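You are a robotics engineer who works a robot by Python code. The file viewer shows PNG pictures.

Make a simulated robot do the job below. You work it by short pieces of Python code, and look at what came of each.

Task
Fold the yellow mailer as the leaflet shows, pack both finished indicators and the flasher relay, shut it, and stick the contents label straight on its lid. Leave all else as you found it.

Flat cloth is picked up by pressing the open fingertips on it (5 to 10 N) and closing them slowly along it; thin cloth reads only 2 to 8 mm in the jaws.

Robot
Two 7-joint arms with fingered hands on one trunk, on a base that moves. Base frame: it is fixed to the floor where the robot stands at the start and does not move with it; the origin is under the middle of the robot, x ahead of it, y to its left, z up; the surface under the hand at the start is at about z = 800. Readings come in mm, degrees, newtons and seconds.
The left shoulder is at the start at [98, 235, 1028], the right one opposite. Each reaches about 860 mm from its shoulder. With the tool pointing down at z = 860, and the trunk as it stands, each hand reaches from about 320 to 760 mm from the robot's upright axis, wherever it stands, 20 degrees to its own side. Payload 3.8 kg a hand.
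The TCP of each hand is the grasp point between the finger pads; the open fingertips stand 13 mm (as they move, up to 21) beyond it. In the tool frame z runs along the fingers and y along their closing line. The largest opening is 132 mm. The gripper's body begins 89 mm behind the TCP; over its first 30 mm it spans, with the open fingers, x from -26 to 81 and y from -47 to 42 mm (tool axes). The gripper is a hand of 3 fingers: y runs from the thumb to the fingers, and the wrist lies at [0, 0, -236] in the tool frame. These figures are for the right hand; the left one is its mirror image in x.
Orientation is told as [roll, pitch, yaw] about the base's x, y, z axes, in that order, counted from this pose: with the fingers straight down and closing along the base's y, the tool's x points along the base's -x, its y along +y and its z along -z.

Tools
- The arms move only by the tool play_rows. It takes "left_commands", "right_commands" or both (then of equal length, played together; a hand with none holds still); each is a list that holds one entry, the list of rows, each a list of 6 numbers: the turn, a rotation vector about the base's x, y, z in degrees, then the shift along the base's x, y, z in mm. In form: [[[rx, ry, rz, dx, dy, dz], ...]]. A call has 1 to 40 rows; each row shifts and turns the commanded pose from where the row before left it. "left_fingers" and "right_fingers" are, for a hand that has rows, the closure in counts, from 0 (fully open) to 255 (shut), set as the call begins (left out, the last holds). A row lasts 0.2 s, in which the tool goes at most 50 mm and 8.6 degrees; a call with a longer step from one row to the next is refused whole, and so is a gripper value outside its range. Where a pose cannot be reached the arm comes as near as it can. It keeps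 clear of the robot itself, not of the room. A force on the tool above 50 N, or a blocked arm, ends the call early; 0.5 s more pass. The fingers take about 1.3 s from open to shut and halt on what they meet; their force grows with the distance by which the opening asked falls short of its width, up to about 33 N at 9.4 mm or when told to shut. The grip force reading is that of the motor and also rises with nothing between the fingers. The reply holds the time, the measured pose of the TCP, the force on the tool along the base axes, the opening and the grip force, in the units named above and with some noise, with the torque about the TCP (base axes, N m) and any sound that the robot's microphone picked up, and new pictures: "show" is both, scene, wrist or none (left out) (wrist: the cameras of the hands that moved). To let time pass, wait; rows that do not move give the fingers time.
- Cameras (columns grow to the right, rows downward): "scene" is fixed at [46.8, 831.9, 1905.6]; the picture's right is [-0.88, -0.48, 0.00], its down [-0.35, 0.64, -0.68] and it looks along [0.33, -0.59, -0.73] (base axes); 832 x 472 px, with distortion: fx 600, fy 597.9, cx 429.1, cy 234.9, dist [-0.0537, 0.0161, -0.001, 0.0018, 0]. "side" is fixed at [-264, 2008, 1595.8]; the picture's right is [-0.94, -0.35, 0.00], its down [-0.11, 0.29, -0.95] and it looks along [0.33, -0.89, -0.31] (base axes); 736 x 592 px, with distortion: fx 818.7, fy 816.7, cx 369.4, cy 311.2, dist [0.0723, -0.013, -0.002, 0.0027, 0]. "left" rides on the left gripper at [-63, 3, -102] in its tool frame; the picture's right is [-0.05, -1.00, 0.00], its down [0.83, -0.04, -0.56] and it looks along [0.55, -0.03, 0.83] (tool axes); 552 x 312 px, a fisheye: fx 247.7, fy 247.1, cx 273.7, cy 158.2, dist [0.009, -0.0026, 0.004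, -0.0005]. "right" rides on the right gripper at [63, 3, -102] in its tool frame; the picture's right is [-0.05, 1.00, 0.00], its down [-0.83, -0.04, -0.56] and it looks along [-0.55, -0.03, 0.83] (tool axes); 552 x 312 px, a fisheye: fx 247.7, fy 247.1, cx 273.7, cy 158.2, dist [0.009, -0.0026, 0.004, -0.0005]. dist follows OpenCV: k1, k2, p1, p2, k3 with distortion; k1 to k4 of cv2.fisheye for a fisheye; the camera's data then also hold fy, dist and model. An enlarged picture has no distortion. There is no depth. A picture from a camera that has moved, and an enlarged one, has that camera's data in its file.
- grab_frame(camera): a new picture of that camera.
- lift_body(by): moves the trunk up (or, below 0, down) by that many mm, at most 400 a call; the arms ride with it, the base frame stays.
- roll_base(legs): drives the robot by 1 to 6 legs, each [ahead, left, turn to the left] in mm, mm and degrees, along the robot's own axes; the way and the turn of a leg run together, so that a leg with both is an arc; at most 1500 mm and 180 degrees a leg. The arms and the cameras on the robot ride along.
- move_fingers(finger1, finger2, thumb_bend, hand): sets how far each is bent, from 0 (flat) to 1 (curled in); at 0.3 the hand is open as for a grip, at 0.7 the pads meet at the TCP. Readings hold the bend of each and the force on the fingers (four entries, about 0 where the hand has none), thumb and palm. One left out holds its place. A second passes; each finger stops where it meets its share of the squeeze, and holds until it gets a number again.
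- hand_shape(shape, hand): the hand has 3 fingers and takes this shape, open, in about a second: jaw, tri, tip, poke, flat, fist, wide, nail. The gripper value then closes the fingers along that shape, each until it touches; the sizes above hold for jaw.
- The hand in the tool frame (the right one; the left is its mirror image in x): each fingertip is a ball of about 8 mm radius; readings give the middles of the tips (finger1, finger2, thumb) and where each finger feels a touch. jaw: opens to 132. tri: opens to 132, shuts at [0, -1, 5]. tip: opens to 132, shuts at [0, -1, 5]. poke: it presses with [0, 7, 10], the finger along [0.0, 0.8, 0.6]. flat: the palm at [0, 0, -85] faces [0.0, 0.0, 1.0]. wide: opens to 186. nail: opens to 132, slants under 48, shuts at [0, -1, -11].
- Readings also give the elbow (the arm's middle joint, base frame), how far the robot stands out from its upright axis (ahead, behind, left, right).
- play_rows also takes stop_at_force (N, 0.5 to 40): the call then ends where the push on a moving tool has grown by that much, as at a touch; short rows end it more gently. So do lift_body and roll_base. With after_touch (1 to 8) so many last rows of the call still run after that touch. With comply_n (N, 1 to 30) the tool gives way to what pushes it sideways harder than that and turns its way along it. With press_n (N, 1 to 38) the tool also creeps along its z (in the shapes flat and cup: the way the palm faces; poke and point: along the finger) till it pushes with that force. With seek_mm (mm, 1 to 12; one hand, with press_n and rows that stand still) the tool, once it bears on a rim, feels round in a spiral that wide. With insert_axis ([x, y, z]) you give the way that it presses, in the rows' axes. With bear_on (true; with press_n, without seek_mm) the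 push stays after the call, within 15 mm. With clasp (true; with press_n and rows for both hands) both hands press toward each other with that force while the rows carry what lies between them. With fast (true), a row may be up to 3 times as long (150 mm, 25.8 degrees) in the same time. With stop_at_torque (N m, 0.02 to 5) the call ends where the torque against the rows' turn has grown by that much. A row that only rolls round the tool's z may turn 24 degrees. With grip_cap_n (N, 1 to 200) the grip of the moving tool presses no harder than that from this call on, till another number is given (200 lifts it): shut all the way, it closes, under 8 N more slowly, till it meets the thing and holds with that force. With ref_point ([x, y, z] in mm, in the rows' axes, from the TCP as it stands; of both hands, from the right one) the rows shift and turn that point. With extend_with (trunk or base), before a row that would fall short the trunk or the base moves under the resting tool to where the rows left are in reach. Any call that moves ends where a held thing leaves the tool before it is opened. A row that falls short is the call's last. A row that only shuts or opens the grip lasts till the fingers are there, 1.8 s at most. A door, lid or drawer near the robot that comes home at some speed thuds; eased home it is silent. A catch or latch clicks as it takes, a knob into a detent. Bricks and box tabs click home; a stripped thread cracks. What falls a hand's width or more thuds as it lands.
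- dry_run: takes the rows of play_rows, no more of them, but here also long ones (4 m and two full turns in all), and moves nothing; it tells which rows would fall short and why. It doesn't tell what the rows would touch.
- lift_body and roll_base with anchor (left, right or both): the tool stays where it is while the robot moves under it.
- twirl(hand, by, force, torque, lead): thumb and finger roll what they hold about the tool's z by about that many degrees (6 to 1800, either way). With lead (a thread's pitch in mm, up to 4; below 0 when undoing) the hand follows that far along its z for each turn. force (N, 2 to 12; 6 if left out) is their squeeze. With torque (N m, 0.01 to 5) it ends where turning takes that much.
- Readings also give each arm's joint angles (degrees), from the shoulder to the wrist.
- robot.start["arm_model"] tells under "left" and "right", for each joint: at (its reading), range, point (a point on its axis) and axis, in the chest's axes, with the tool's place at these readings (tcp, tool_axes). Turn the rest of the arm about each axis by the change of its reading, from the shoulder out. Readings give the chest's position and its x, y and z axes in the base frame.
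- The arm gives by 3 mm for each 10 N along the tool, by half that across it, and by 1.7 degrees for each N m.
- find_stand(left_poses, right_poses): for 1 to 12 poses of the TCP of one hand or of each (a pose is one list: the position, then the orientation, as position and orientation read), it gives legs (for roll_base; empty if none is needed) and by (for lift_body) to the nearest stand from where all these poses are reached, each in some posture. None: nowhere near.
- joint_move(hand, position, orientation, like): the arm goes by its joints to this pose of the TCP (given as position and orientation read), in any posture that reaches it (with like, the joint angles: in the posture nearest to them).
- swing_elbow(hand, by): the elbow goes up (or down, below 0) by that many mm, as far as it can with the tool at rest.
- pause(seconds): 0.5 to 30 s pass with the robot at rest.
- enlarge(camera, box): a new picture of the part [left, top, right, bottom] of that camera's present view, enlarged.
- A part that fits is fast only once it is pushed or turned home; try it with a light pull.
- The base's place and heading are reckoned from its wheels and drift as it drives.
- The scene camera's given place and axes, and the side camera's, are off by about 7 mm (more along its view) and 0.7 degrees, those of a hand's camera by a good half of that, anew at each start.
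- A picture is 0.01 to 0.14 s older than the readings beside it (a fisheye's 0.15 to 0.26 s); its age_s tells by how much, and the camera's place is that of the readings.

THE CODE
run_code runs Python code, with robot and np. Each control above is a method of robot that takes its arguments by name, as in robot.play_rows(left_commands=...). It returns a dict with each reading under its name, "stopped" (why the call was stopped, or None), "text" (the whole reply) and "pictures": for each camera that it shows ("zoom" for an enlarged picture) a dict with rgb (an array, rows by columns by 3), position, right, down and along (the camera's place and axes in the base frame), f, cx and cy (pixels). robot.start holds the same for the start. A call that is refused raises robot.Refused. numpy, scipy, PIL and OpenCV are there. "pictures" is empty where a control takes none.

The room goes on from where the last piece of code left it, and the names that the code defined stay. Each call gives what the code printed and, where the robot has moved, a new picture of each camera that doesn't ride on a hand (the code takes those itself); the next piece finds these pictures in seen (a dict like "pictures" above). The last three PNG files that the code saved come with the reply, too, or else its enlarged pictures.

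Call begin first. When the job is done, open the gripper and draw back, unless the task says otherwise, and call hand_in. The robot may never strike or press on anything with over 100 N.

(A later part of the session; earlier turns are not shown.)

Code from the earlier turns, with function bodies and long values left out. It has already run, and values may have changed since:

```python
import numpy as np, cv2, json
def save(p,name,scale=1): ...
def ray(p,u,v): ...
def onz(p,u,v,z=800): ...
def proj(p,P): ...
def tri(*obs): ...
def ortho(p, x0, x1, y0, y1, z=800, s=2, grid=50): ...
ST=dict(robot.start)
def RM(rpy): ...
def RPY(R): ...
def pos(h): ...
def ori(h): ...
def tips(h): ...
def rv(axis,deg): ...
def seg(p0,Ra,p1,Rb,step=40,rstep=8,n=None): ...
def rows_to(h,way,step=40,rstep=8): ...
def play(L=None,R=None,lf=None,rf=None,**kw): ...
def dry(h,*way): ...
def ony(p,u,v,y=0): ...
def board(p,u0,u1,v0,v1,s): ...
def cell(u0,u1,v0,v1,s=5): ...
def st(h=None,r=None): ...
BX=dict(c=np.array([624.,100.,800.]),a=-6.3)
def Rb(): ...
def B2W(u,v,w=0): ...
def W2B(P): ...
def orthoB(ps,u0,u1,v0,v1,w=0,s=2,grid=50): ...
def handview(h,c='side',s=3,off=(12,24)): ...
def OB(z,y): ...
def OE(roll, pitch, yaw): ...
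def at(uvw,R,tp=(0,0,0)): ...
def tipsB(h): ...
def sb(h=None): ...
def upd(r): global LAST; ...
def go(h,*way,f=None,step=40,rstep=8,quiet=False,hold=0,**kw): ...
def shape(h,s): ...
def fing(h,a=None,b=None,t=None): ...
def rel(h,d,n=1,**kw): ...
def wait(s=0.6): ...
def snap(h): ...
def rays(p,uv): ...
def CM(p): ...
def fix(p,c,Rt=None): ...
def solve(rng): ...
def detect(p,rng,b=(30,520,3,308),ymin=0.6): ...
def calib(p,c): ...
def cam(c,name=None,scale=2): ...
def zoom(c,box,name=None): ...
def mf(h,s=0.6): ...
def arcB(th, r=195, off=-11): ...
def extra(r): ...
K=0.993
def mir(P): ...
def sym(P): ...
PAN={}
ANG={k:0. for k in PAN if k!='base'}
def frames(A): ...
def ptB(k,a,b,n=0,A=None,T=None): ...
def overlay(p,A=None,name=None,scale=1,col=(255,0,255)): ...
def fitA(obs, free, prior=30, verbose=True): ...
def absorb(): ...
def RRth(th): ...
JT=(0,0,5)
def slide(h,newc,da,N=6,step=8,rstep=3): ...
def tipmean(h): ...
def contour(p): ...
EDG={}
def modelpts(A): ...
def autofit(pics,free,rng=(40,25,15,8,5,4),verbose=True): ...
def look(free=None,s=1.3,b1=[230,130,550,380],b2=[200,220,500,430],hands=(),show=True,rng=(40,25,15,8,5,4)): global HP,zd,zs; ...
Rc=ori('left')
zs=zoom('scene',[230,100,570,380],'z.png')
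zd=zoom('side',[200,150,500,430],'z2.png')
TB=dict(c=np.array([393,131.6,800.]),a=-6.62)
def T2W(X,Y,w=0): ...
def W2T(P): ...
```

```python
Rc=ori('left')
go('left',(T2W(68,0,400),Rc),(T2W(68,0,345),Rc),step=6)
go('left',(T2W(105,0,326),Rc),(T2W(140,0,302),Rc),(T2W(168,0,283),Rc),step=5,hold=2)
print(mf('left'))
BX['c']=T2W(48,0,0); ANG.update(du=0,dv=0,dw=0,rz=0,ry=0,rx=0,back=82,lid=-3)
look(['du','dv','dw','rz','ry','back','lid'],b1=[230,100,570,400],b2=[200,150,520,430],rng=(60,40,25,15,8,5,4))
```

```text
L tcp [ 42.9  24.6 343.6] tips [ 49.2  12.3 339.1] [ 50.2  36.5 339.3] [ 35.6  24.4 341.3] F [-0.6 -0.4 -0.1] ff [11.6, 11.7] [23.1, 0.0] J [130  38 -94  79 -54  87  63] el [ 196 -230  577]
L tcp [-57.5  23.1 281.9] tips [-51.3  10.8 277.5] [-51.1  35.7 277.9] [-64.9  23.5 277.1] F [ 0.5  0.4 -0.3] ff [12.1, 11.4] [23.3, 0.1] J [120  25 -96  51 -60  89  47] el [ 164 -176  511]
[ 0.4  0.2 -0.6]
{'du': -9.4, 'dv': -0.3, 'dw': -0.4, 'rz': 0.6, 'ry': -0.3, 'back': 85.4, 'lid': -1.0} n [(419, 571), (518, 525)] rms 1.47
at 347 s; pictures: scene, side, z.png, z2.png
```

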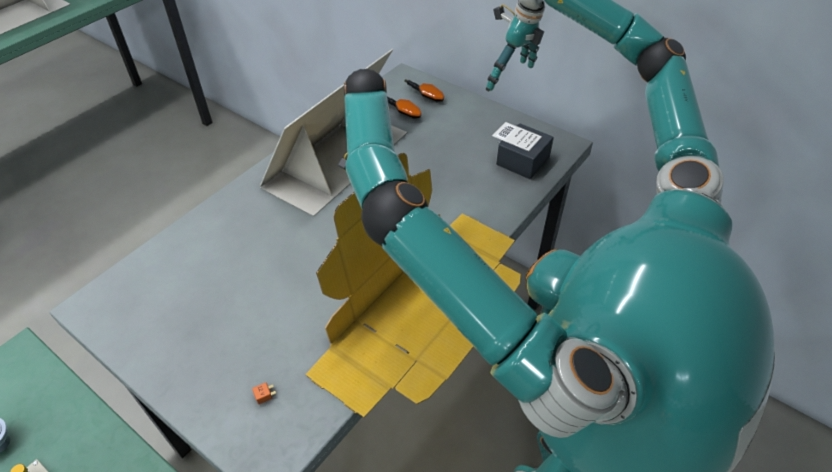

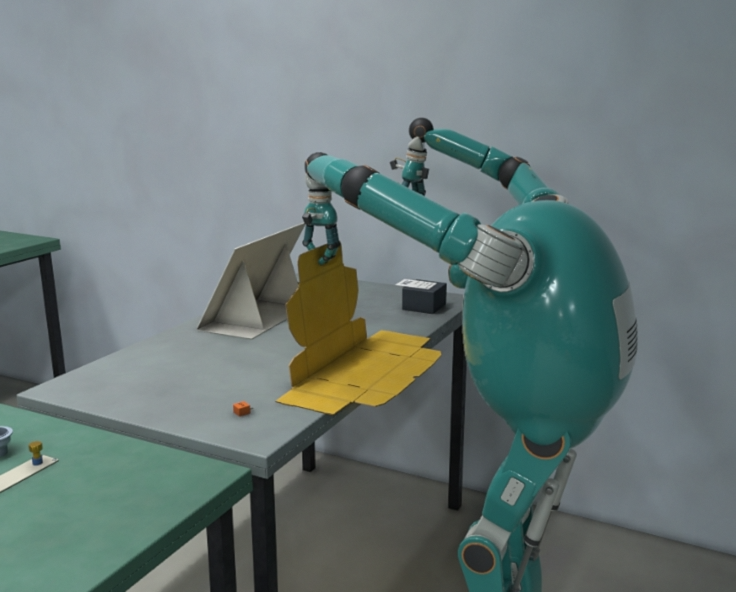

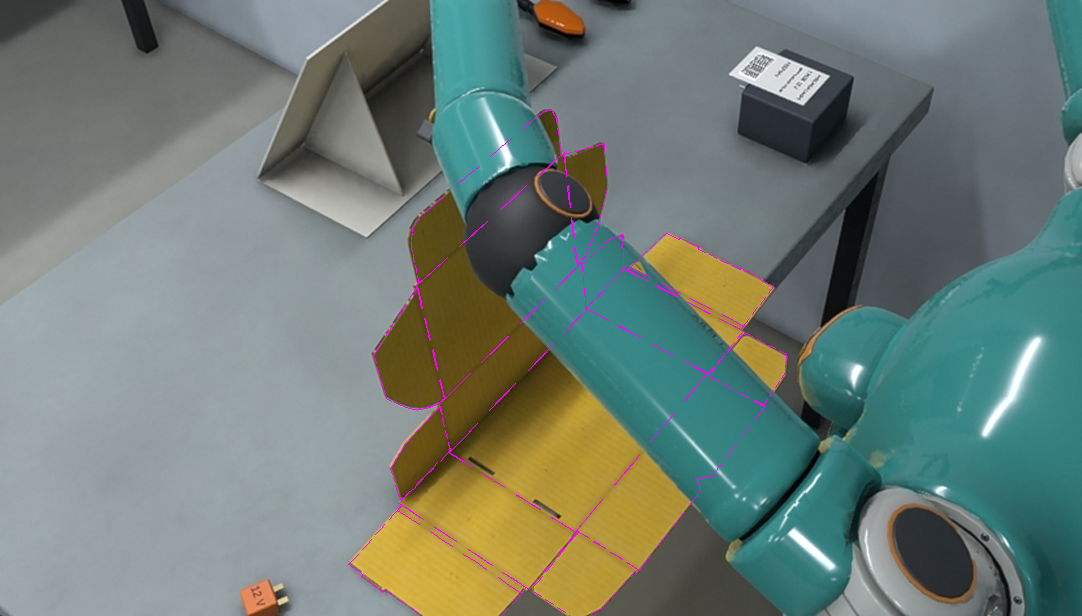

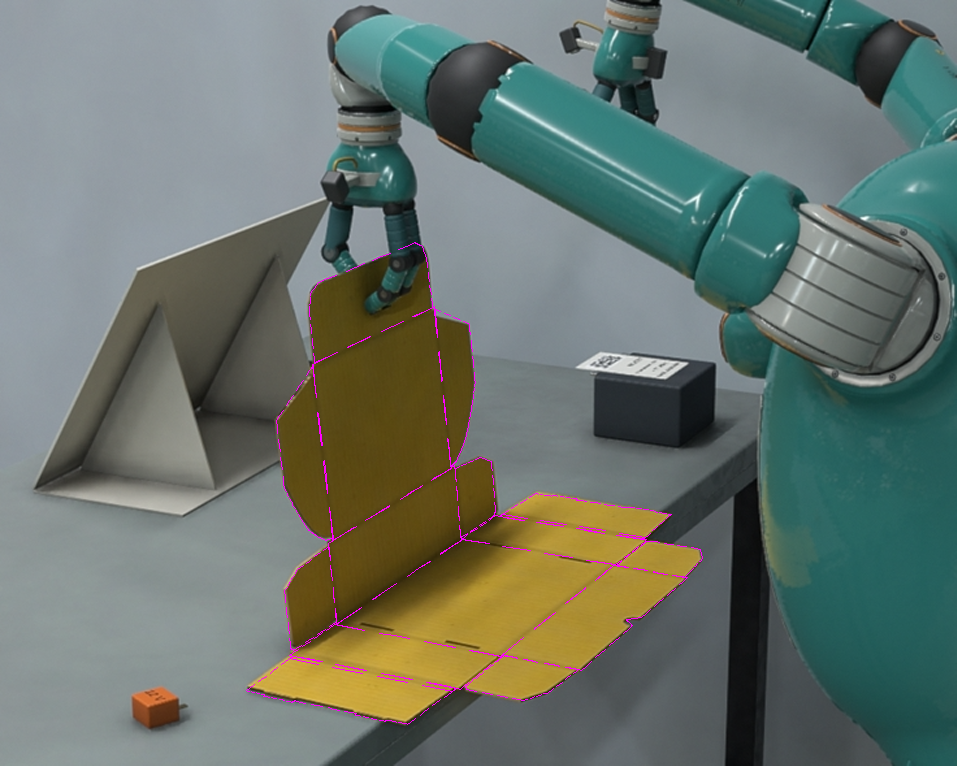

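```python
ANG.update(dw=0,ry=0); absorb()
# mirror the model: u now points away from the robot, to the lid
BX['a']-=180
for k,(par,hp,ax,poly) in list(PAN.items()):
    PAN[k]=(par,None if hp is None else (-hp[0],hp[1]),None if ax is None else (ax[0],-ax[1]),[(-a,b) for a,b in poly])
    EDG[k]=(EDG[k][0]*[-1,1,1],EDG[k][1]*[-1,1,1])
play(L=[[0]*6]*2,lf=100,grip_cap_n=200)
rel('left',(0,0,75),3,quiet=True)
go('left',at((40,200,350),OE(0,0,30)),at((-20,230,280),OE(0,-10,0)),f=0)
r=upd(robot.roll_base(legs=[[-120,0,0]])); extra(r); print(ST['robot x, y, heading'])
r=upd(robot.lift_body(by=-110)); extra(r)
go('left',at((-40,190,190),OE(-15,-30,0)))
go('right',at((-40,-190,190),OE(15,-30,180)))
wait(0.6)
look(['du','dv','rz','back','lid','tuck'],b1=[230,140,570,440],b2=[200,200,520,450],hands=('left','right'))
A0=dict(ANG)
autofit([zs,zd],['du','dv','rz','back','lid']); autofit(HP[:1],['du','dv','rz','back','lid']); autofit(HP[1:],['du','dv','rz','back','lid']); ANG.update(A0)
```

```text
{'c': array([450.1, 125.3, 800. ]), 'a': 174.00898860387946, 'top': np.float64(1.6454671567557853)}
L tcp [-20.1 229.3 278.9] tips [ -7.4 303.  276. ] [-30.7 303.4 271.1] [-19.7 154.2 274.8] F [ 0.1  0.2 -0.4] ff [0.0, 0.1] [0.1, 0.0] J [114  80 -88 118 -76  81 -29] el [-232  473  526]
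[-113.7, 187.3, -6.5]
L tcp [-39.9 190.1 187.8] tips [-26.9 261.8 170.7] [-47.2 259.  158.5] [-38.  116.6 203.2] F [-0.5  0.4 -0.2] ff [0.0, 0.1] [0.0, 0.1] J [ 92  82 -36 125 -96  83 -19] el [-282  495  288]
R tcp [ -40.2 -191.7  188.8] tips [ -27.5 -263.7  170.2] [ -47.7 -260.2  159.7] [ -38.4 -118.5  205. ] F [-0.3 -0.4 -0.8] ff [0.0, 0.0] [0.0, 0.0] J [ 91  78 -33 124 -98  87 -20] el [-282 -494  274]
{'du': -1.8, 'dv': -0.1, 'rz': -0.3, 'back': 85.8, 'lid': -4.1, 'tuck': 7.7} n [(549, 655), (611, 747), (941, 981), (910, 948)] rms 1.69
{'du': 0.2, 'dv': -0.7, 'rz': -0.1, 'back': 86.4, 'lid': -4.4} n [(551, 655), (613, 747)] rms 1.46
{'du': -1.9, 'dv': -1.7, 'rz': -0.1, 'back': 85.6, 'lid': -4.6} n [(922, 981)] rms 1.39
{'du': -1.7, 'dv': 1.1, 'rz': -0.8, 'back': 85.4, 'lid': -1.5} n [(897, 948)] rms 1.31
at 361 s; pictures: scene, side, z.png, z2.png, h.png
```

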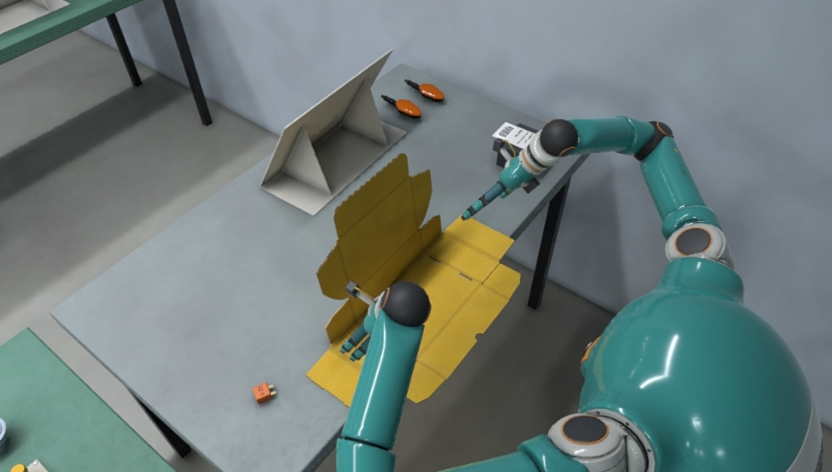

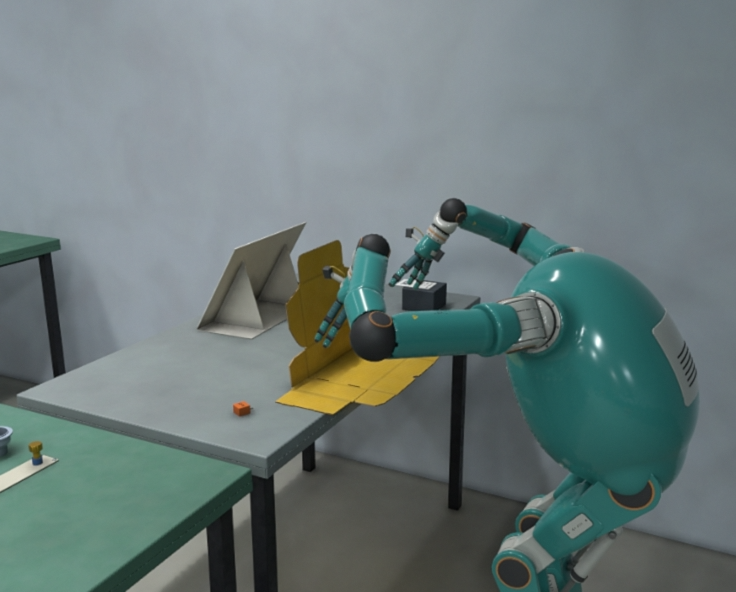

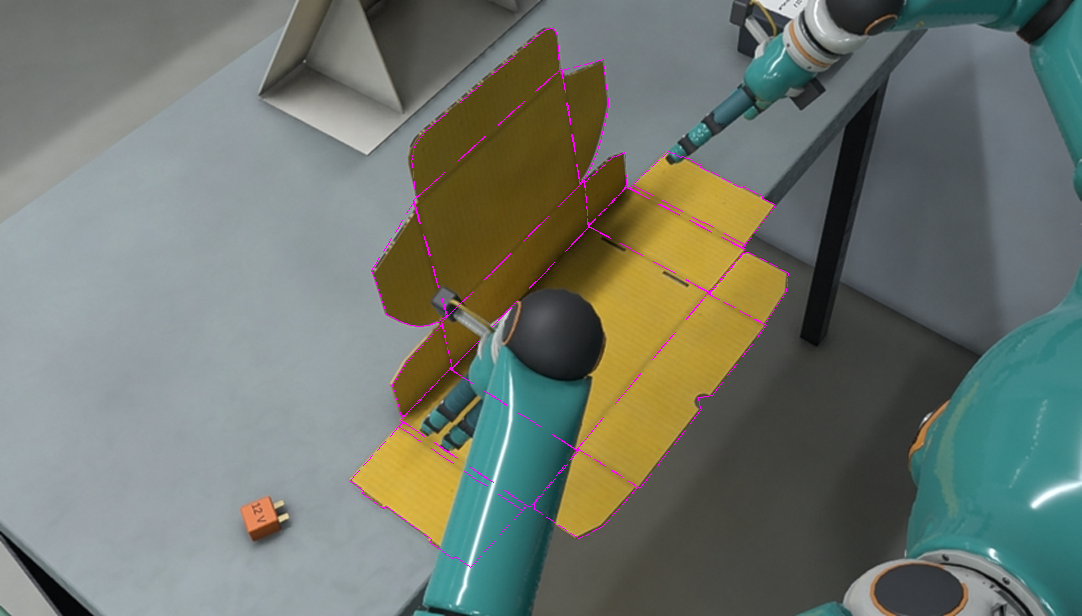

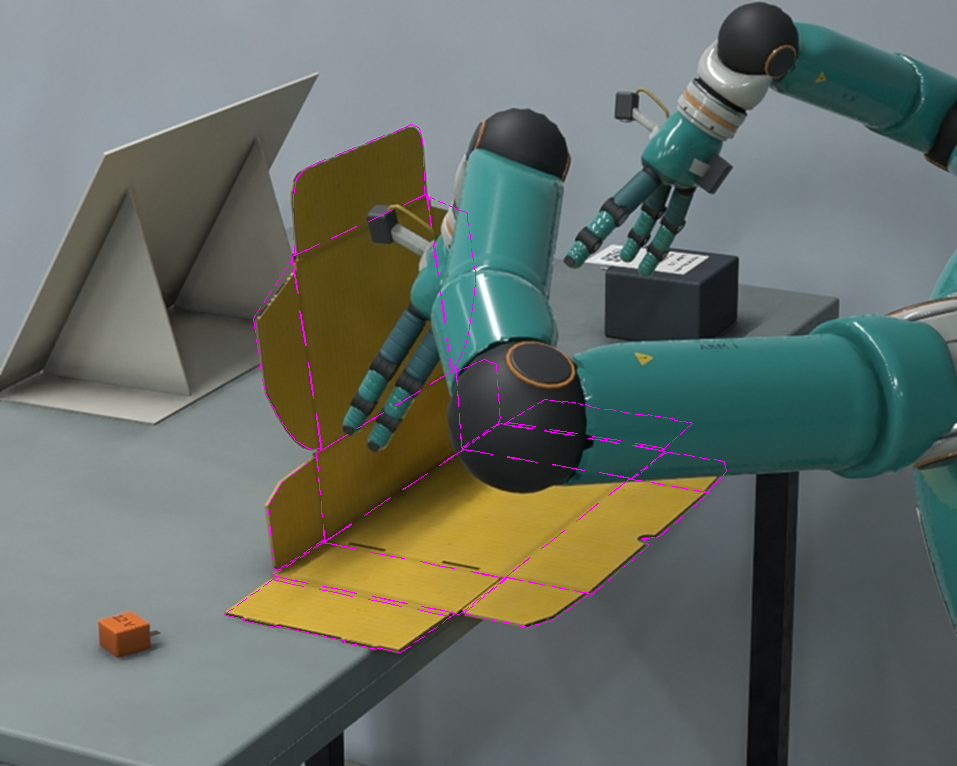

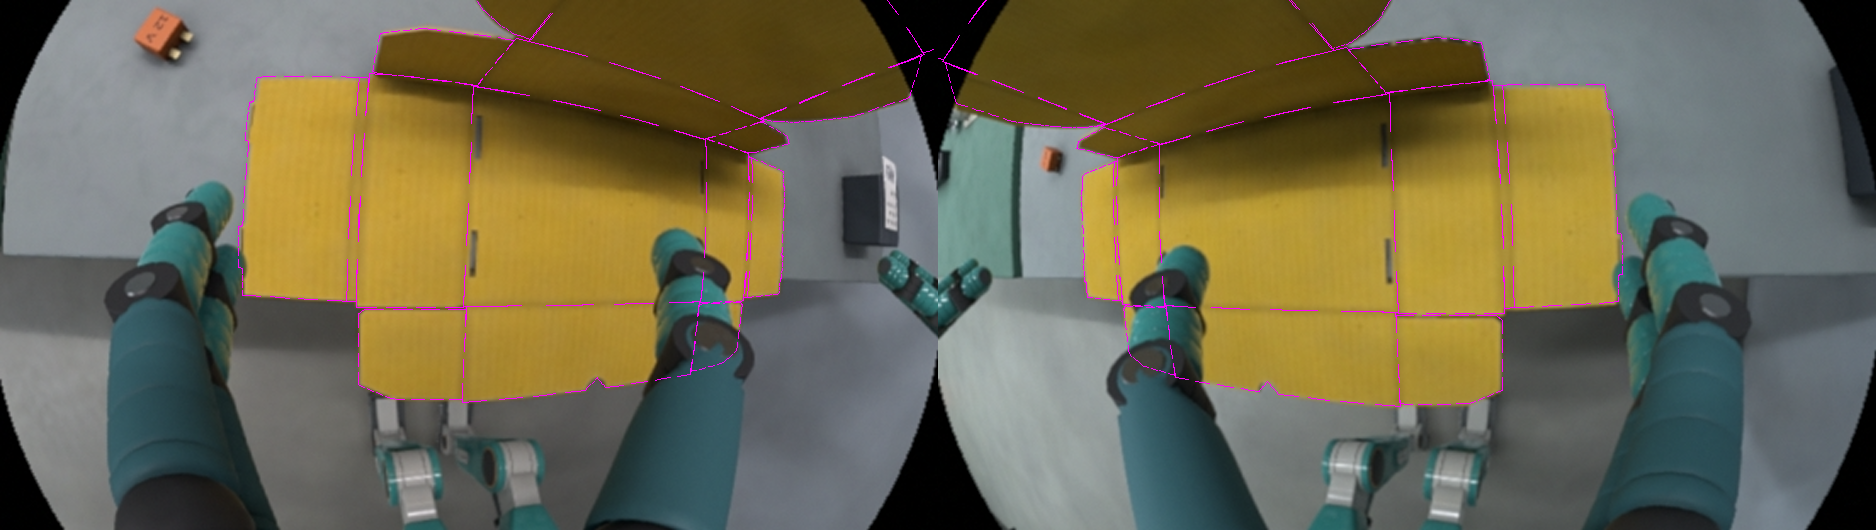

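```python
absorb(); ANG['tuck']=0
def wallpose(th,r,v,off=10,al=None):
    t=np.radians(th); s=np.array([-np.cos(t),0,np.sin(t)]); n=np.array([np.sin(t),0,np.cos(t)])
    al=np.interp(th,[0,90,125],[10,28,32]) if al is None else al
    z=np.array([0,1,0])-0.38*s+np.tan(np.radians(al))*n; z/=np.linalg.norm(z)
    x=-n-z*(-n@z); x/=np.linalg.norm(x); R=Rb()@np.stack([x,np.cross(z,x),z],1)
    P=np.array([-85,v,1.2])+r*s-off*n
    return at(P,R,(-12,24,16.5))
shape('right','flat')
RL=OE(0,-10,0)
dry('left',at((12,30,20),RL,JT))
p0,Ra=wallpose(0,60,-20,off=30)
dry('right',at((-200,-260,120),OB((0.35,0.8,-0.4),(-0.6,0.5,0.6))),(p0+Rb()@[-70,-70,0],Ra),*[wallpose(t,60,-20) for t in(0,30,60,90,125)])
```

```text
{'c': array([448.3, 125.4, 800. ]), 'a': -6.273774579732068, 'top': np.float64(1.6454671567557853)}
every row is in reach
left fingertips at the last pose, as now bent (base frame): [[484.0, 226.0, 822.0], [460.0, 229.0, 818.0], [456.0, 79.0, 821.0]]
every row is in reach
right fingertips at the last pose, as now bent (base frame): [[369.0, 127.0, 865.0], [387.0, 113.0, 857.0], [373.0, 109.0, 867.0]]
at 362 s; pictures: scene, side
```

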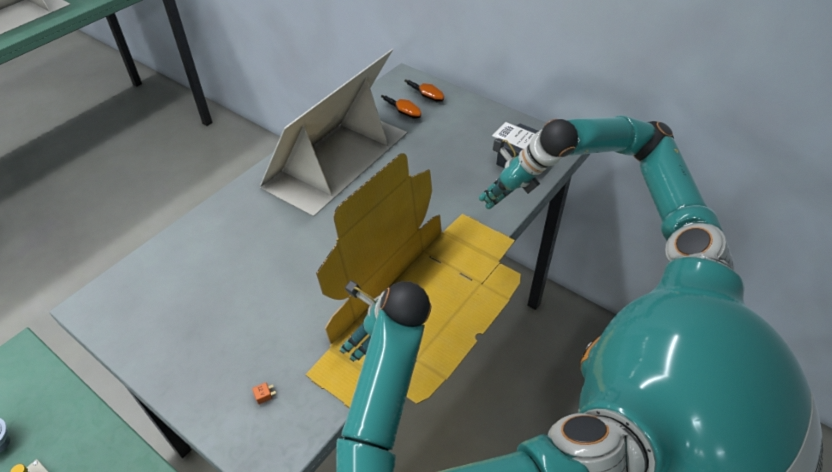

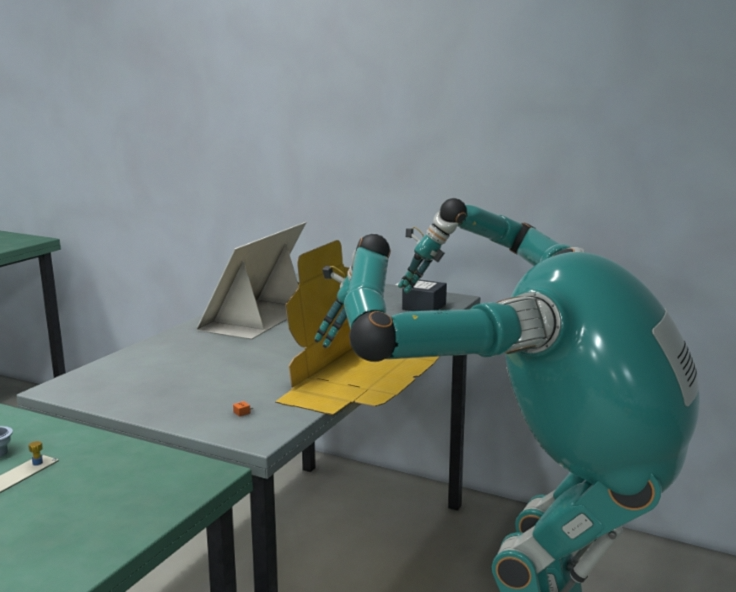

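```python
def press(h,uv,R,N=16,tp=JT,app=60,pre=()):
    go(h,*pre,at((uv[0],uv[1],app),R,tp),at((uv[0],uv[1],20),R,tp),quiet=True)
    rows=[[0,0,0,0,0,-2.5]]*8
    upd(robot.play_rows(**{h+'_commands':[rows]},stop_at_force=3))
    rel(h,(0,0,0),5,press_n=N,insert_axis=[0,0,-1],bear_on=True)
press('left',(14,20),RL,N=17,app=110)
go('right',at((-220,-260,120),OB((0.35,0.8,-0.4),(-0.6,0.5,0.6))),(p0+Rb()@[-110,-120,70],Ra),(p0+Rb()@[-100,-70,0],Ra),step=30)
go('right',(p0,Ra),step=15,stop_at_force=3)
wait(); sb(); overlay(cam('right'),name='h.png',scale=2);
```

```text
L tcp [13.9 18.3 14.7] tips [26.2 92.2 12.7] [ 2.5 94.4  9.7] [ 14.7 -56.6   9.7] F [-0.4 -1.4 12.6] ff [0.0, 11.6] [4.5, 0.1] J [ 104   37  -63   86 -109   94  -21] el [-155  286  219]
R tcp [-227.1 -111.3  -43.3] tips [-242.5  -87.3  -52.2] [-243.8  -90.1  -29.6] [-246.7 -101.9  -42.8] F [-0.3  0.2 -0.4] ff [0.0, 0.0] [0.0, 0.1] J [  61   74  -98  115   51   57 -103] el [-344 -515  153]
R tcp [-127.4  -43.2  -42.7] tips [-142.9  -19.2  -51.4] [-144.1  -22.2  -28.8] [-147.1  -33.9  -42.1] F [-0.8  0.7  1.1] ff [0.0, 0.2] [0.1, 0.0] J [ 70  62 -94 103  57  50 -95] el [-285 -464  121]
L tcp [14.1 20.6 14.6] tips [26.6 94.4 12.7] [ 2.7 93.8  8.2] [ 15.2 -54.7   8.3] F [-0.6  2.  17.7] ff [0.0, 13.4] [5.0, 0.1] J [ 104   37  -63   86 -109   94  -21] el [-157  285  219]
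R tcp [-127.7  -43.1  -42.7] tips [-143.3  -19.2  -51.4] [-144.5  -22.2  -28.8] [-147.4  -33.9  -42.1] F [-0.4  0.   0.1] ff [0.0, 0.0] [0.1, 0.1] J [ 70  62 -94 103  57  50 -96] el [-285 -464  121]
at 381 s; pictures: scene, side, h.png
```

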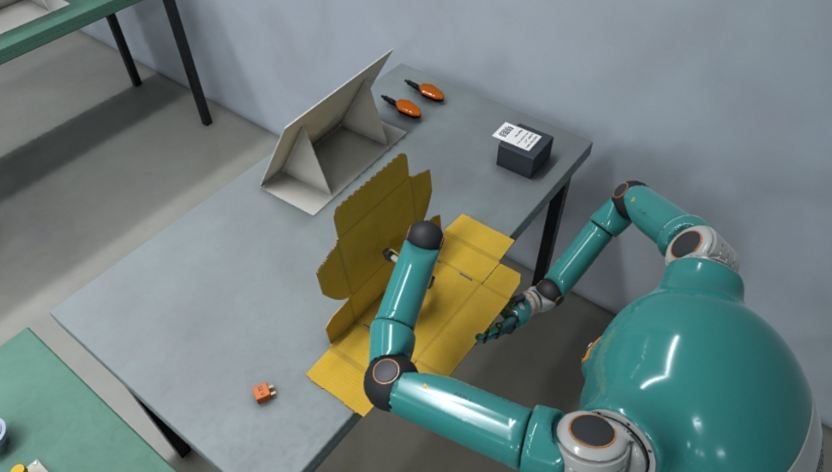

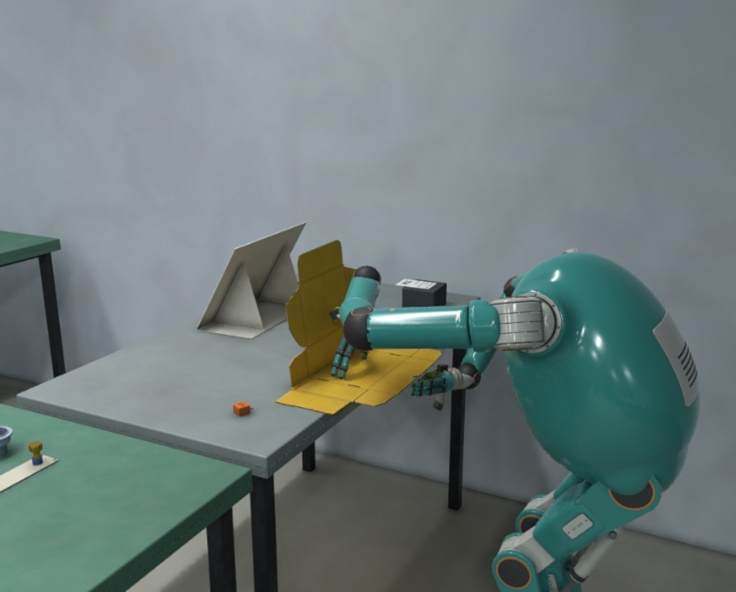

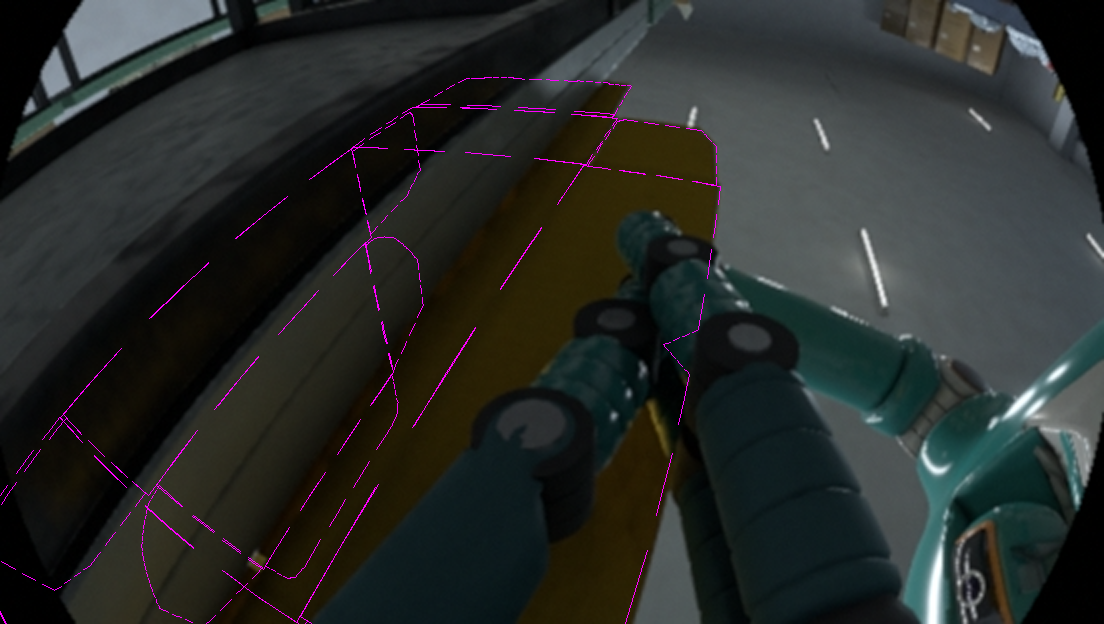

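```python
for th in(0,15,30,50,70,90,105,118,127):
    P,R_=wallpose(th,60,-30); 
    d=np.array(ST['right_fingertips'][1])-[-12,24,16.5]
    r=go('right',(P-R_@d,R_),step=10,rstep=5,quiet=True,stop_at_force=12); F=mf('right',0.5)
    print(th,F.round(1).tolist(),tipsB('right')[1].round(0).tolist(),ST['right_fingertips'][1])
    if r['stopped']: break
sb(); ANG['front']=125
B1=[230,140,570,440];B2=[200,200,520,450]
look(['du','dv','rz','front'],b1=B1,b2=B2)
```

```text
0 [0.2, -0.2, 0.3] [-144.0, -29.0, -10.0] [-11.4, 23.1, 15.8]
15 [-1.0, 0.7, -4.0] [-146.0, -31.0, 6.0] [-11.4, 23.1, 15.8]
30 [-2.1, -0.0, -5.4] [-142.0, -30.0, 23.0] [-12.0, 21.7, 15.8]
50 [-3.0, 0.6, -4.3] [-129.0, -30.0, 42.0] [-12.7, 21.1, 15.3]
70 [-3.0, 0.2, -3.1] [-115.0, -30.0, 54.0] [-11.9, 20.4, 16.8]
90 [-3.7, -0.2, -1.7] [-95.0, -29.0, 62.0] [-11.9, 20.4, 16.8]
105 [-3.1, 0.5, 1.1] [-79.0, -30.0, 63.0] [-12.5, 20.8, 16.0]
118 [-3.7, 0.8, 2.0] [-64.0, -28.0, 60.0] [-11.7, 21.9, 16.0]
127 [-3.5, 1.3, 2.1] [-60.0, -30.0, 56.0] [-11.7, 21.9, 16.0]
L tcp [15.3 19.4 14.5] tips [27.3 93.3 12.8] [ 3.8 93.7  8.3] [ 16.9 -55.4   9.6] F [ 2.1  0.5 16. ] ff [0.1, 12.0] [4.4, 0.0] J [ 104   37  -63   86 -109   94  -20] el [-153  287  216]
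R tcp [-84.7 -45.7  52.8] tips [-78.6 -19.1  64.8] [-59.6 -30.5  55.9] [-72.6 -36.7  69. ] F [-3.5  1.3  2.1] ff [0.0, 0.0] [0.0, 0.0] J [ 121   77 -111  122  145   -6  -33] el [-254 -467  330]
{'du': 1.8, 'dv': -2.0, 'rz': 0.4, 'front': 137.0} n [(349, 509), (505, 652)] rms 1.39
at 396 s; pictures: scene, side, z.png, z2.png
```

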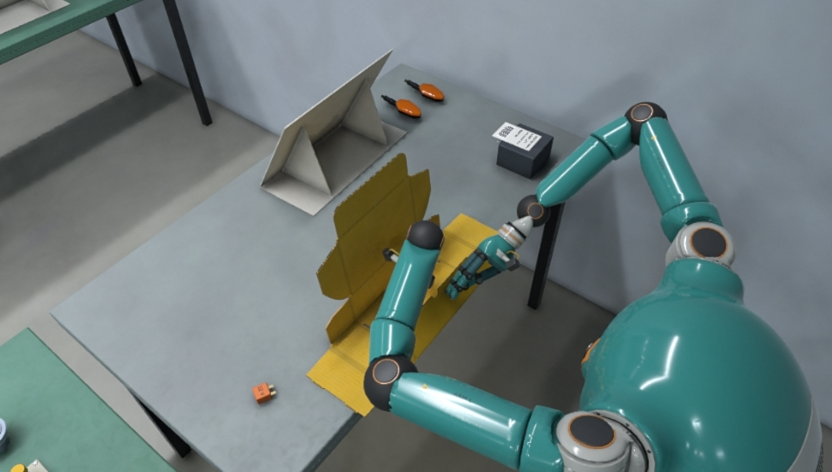

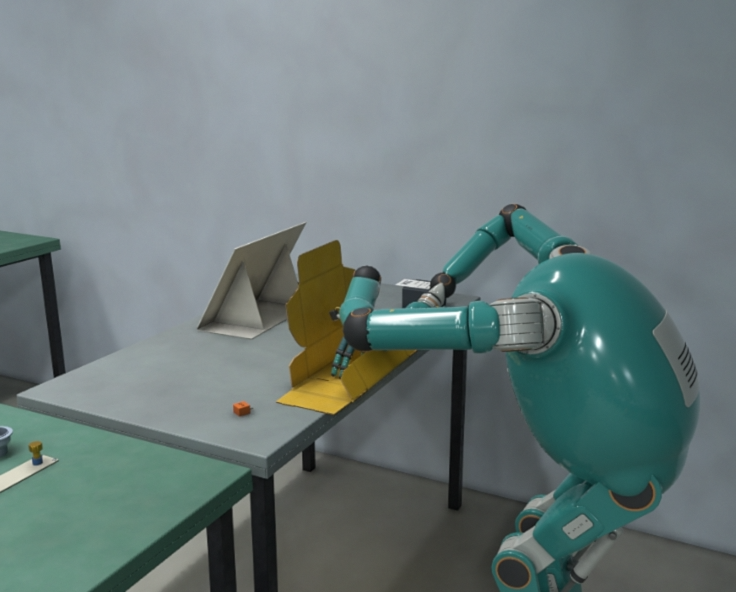

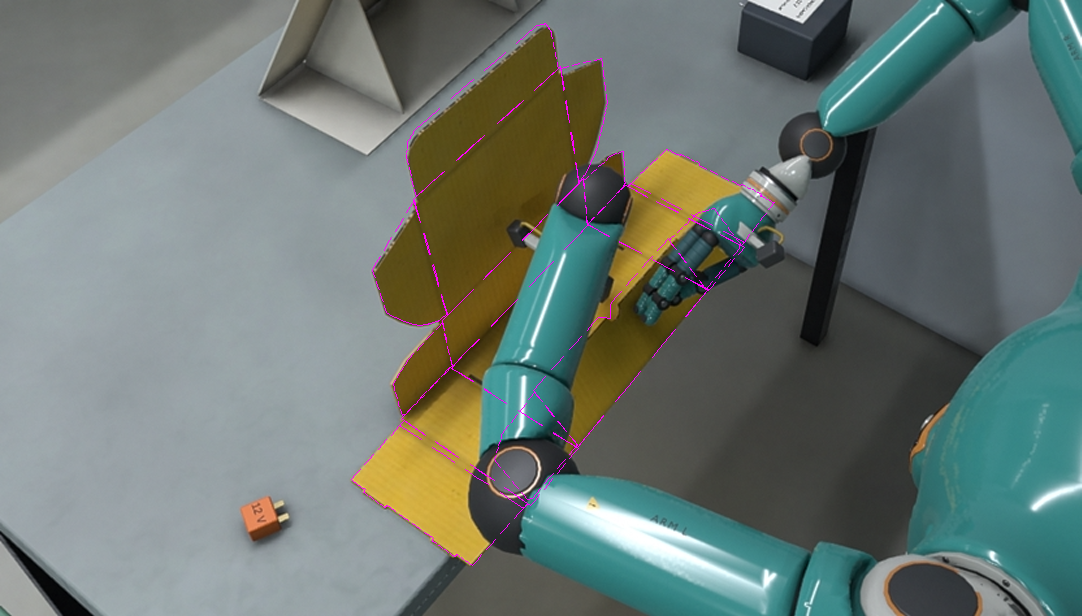

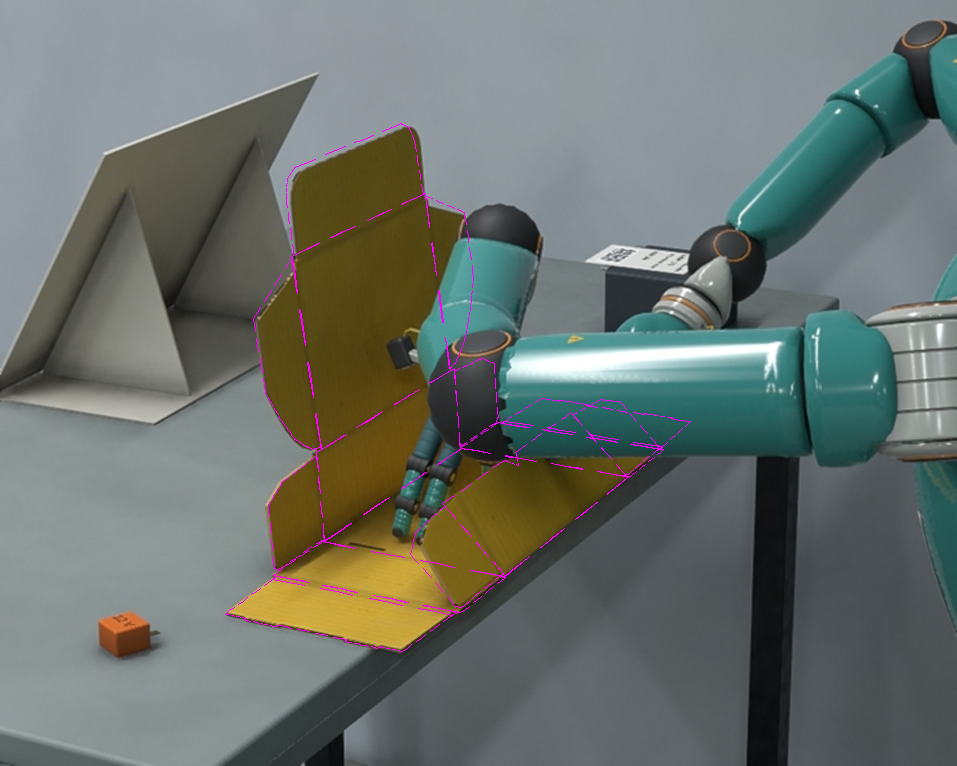

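```python
go('right',wallpose(110,62,-30),wallpose(92,62,-30),wallpose(88,65,-30,off=35),step=10,rstep=5)
go('right',at((-130,-200,150),OB((0.3,0.6,-0.7),(0,1,0.5))),at((-60,-230,130),OE(30,0,90)))
ANG.update(front=90,du=0,dv=0,rz=0); wait()
look(['du','dv','rz','front','back','lid'],b1=B1,b2=B2,hands=('right',))
```

```text
R tcp [-137.8  -49.3   42.4] tips [-142.   -22.9   55.7] [-120.8  -33.1   60.2] [-138.5  -40.4   62.6] F [ 0.4 -0.5 -0.8] ff [0.0, 0.1] [0.0, 0.0] J [ 114   78 -123  139  123   33  -60] el [-259 -478  298]
R tcp [ -60.1 -229.   128. ] tips [ -82.  -231.5  107.9] [ -81.9 -210.8  119.8] [ -82.2 -228.9  126.8] F [ 0.2 -0.2 -0.4] ff [0.1, 0.1] [0.1, 0.0] J [ 136   89 -108  102  134  -63 -152] el [-314 -499  378]
{'du': 1.2, 'dv': 1.4, 'rz': -0.0, 'front': 85.8, 'back': 87.4, 'lid': -4.1} n [(476, 561), (587, 651), (626, 675)] rms 1.48
at 404 s; pictures: scene, side, z.png, z2.png, h.png
```

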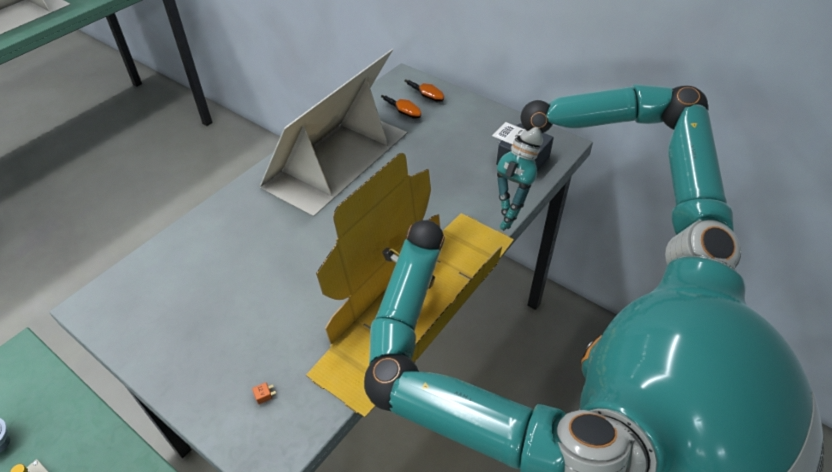

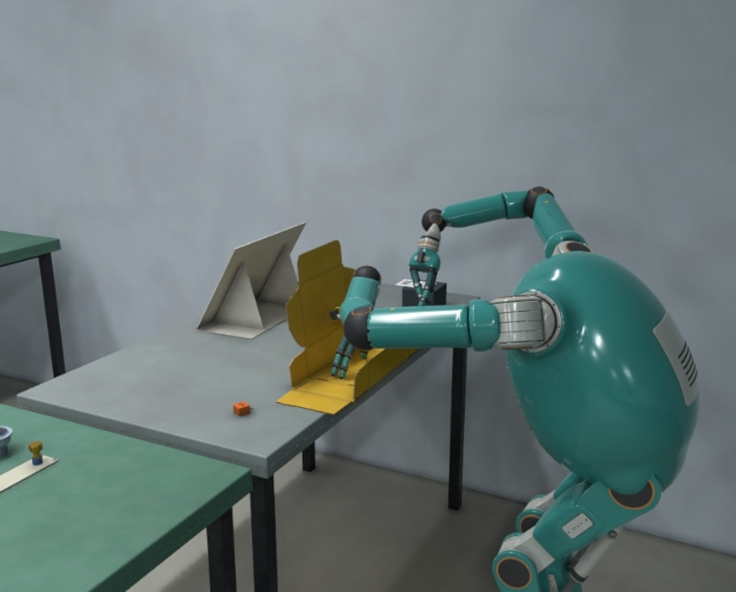

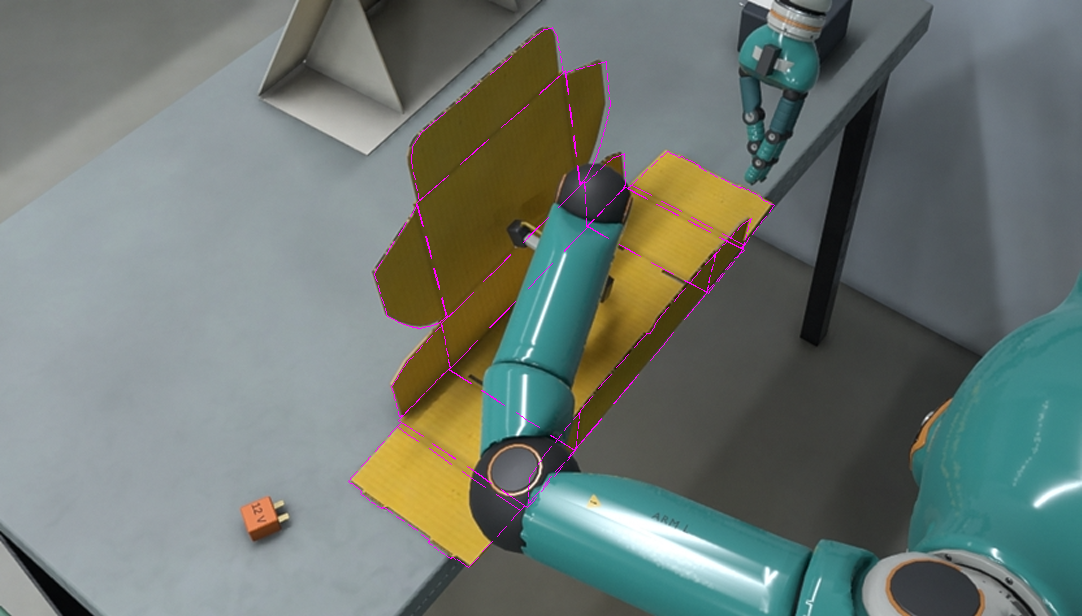

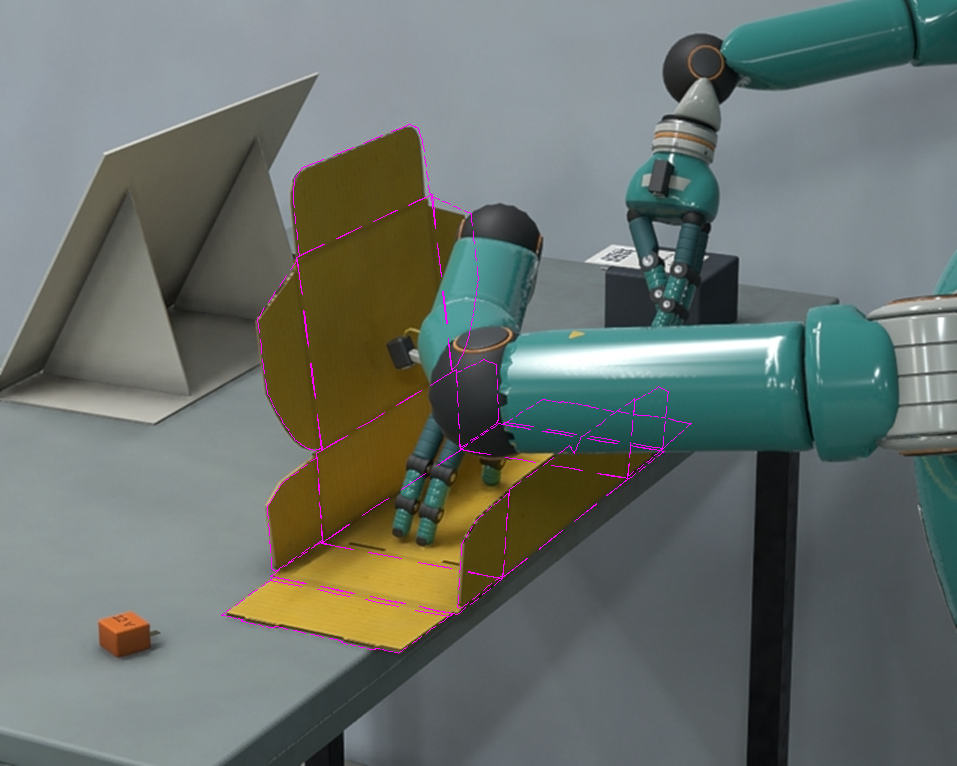

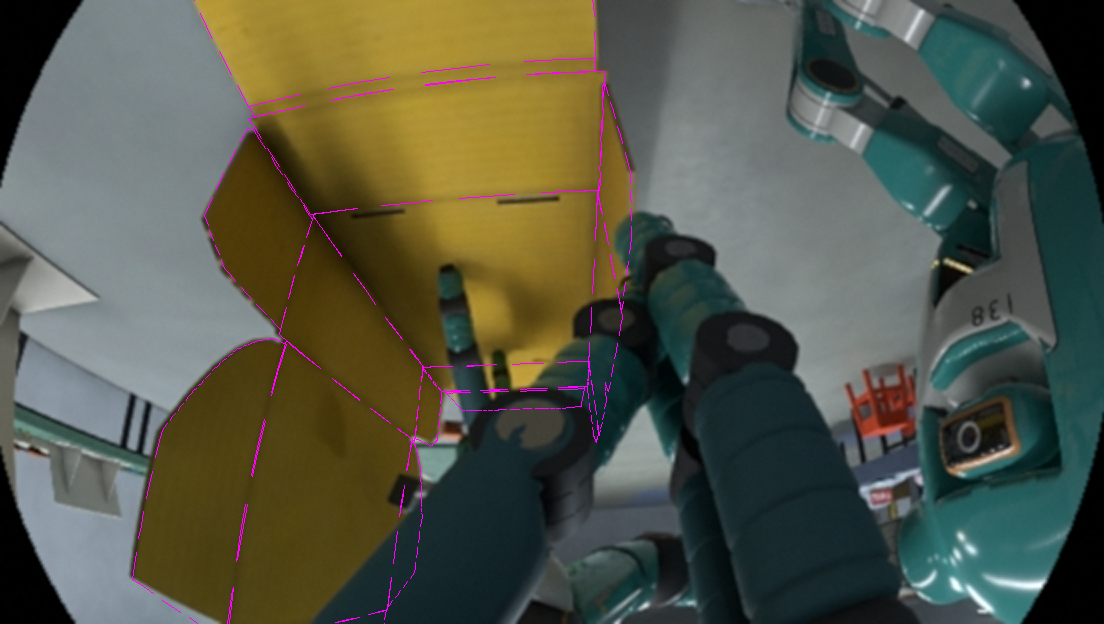

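```python
absorb()
def jmove(h,pose,like):
    r=upd(robot.joint_move(hand=h,position=list(map(float,pose[0])),orientation=list(map(float,RPY(pose[1]))),like=like)); extra(r); sb(h)
go('right',at((-120,-330,270),OE(30,0,90)),quiet=True)
jmove('right',at((-120,-330,270),OE(20,-10,180)),[100,80,-70,110,-90,80,-30])
```

```text
{'c': array([449.6, 126.7, 800. ]), 'a': -6.320433234631242, 'top': np.float64(1.6454671567557853)}
R tcp [-119.6 -329.9  268.7] tips [-104.8 -345.7  248.2] [-128.4 -344.4  244.5] [-118.9 -351.2  259.4] F [0.6 1.  0.4] ff [0.0, 0.1] [0.0, 0.0] J [ 96 104 -36 105 -56  94 -51] el [-393 -539  356]
at 414 s; pictures: scene, side
```

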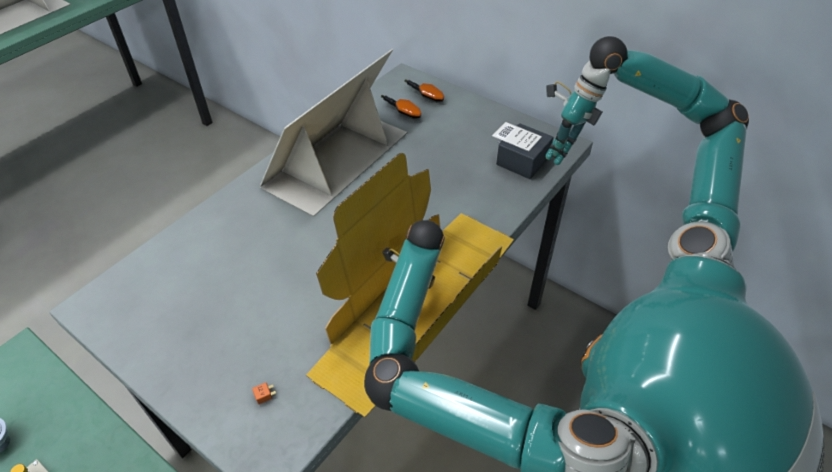

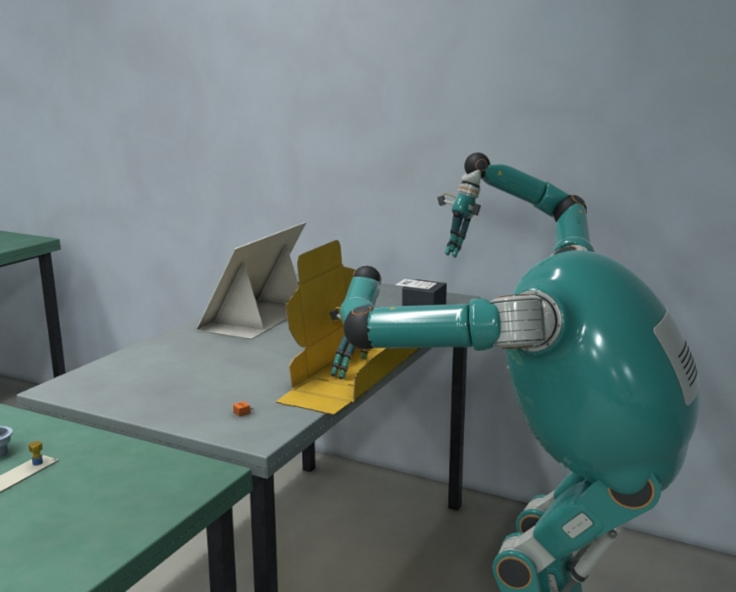

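```python
Rp=OE(30,-35,180)
def f1(h): return np.array(ST[h+'_fingertips'][0])
def f2(h): return np.array(ST[h+'_fingertips'][1])
def fw(th,r,v,off=10):
    t=np.radians(th); s=np.array([-np.cos(t),0,np.sin(t)]); n=np.array([np.sin(t),0,np.cos(t)])
    return np.array([-85*K,v,1.2])+r*s-off*n
go('right',at((-140,-120,130),Rp,f1('right')),at(fw(86,60,-70,35),Rp,f1('right')),quiet=True)
for th in(88,105,120,131):
    go('right',at(fw(th,60,-70),Rp,f1('right')),step=8,quiet=True); F=mf('right',0.5); t=tipsB('right')[0]
    print(th,F.round(1),t, np.degrees(np.arctan2(t[0]+84.4,t[2]-1.2)+np.arcsin(9.5/np.hypot(t[0]+84.4,t[2]-1.2))).round(1)+90)
go('right',*[at(fw(th,62,-70),Rp,f1('right')) for th in(115,98,85)],at(fw(85,70,-90,35),Rp,f1('right')),step=8)
ANG['front']=91
look(['du','dv','rz','front'],b1=B1,b2=B2,hands=('right',))
```

```text
>> right hand out of reach, approached as far as the arm can: row 6 (row 6: joint 4 at its end (1 is at the shoulder); short by 34.0 mm and 3.0 degrees)
   >> right hand out of reach, approached as far as the arm can: row 3 (row 3: joint 4 at its end (1 is at the shoulder); short by 8.0 mm and 1.0 degrees)
88 [-0.  -0.2 -0. ] [-124.2 -171.9  153.1] 78.8
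   >> right hand out of reach, approached as far as the arm can: row 4 (row 4: joint 4, 6 at its end (1 is at the shoulder); short by 8.0 mm and 1.0 degrees)
105 [-0.2 -0.1 -0.3] [-115.9 -154.6  139.3] 81.0
   >> stops so far: 1, the hardest at 53 N | stopped in row 17 (right hand): the force on the tool passed its limit at 53 N (the readings are from after the stop); the commanded pose is now the measured one
STOPPED stopped in row 17 (right hand): the force on the tool passed its limit at 53 N (the readings are from after the stop); the commanded pose is now the measured one
   >> stops so far: 1, the hardest at 53 N
120 [-1.1  2.4  5.4] [-61.  -74.5  85.6] 111.7
   >> stops so far: 2, the hardest at 53 N | stopped in row 5 (right hand): the force on the tool passed its limit at 51 N (the readings are from after the stop); the commanded pose is now the measured one
STOPPED stopped in row 5 (right hand): the force on the tool passed its limit at 51 N (the readings are from after the stop); the commanded pose is now the measured one
   >> stops so far: 2, the hardest at 53 N
131 [0.  2.1 5.4] [-50.5 -74.7  83.3] 118.6
   >> right hand out of reach, approached as far as the arm can: row 10 (row 10: joint 4, 6 at its end (1 is at the shoulder); short by 6.0 mm and 0.0 degrees) | stops so far: 2, the hardest at 53 N
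R tcp [-115.8  -63.    71.6] tips [-96.5 -74.6  57.4] [-116.5  -69.5   45.4] [-114.7  -82.6   59.3] F [-0.4 -0.3  1.8] ff [0.0, 0.0] [0.0, 0.0] J [  54   16  -13  144 -154  115  -30] el [-320 -279  -24]
{'du': -2.5, 'dv': 13.7, 'rz': -0.9, 'front': 95.3} n [(136, 587), (199, 683), (313, 854)] rms 1.85
at 429 s; hardest force stop 53 N; pictures: scene, side, z.png, z2.png, h.png
```

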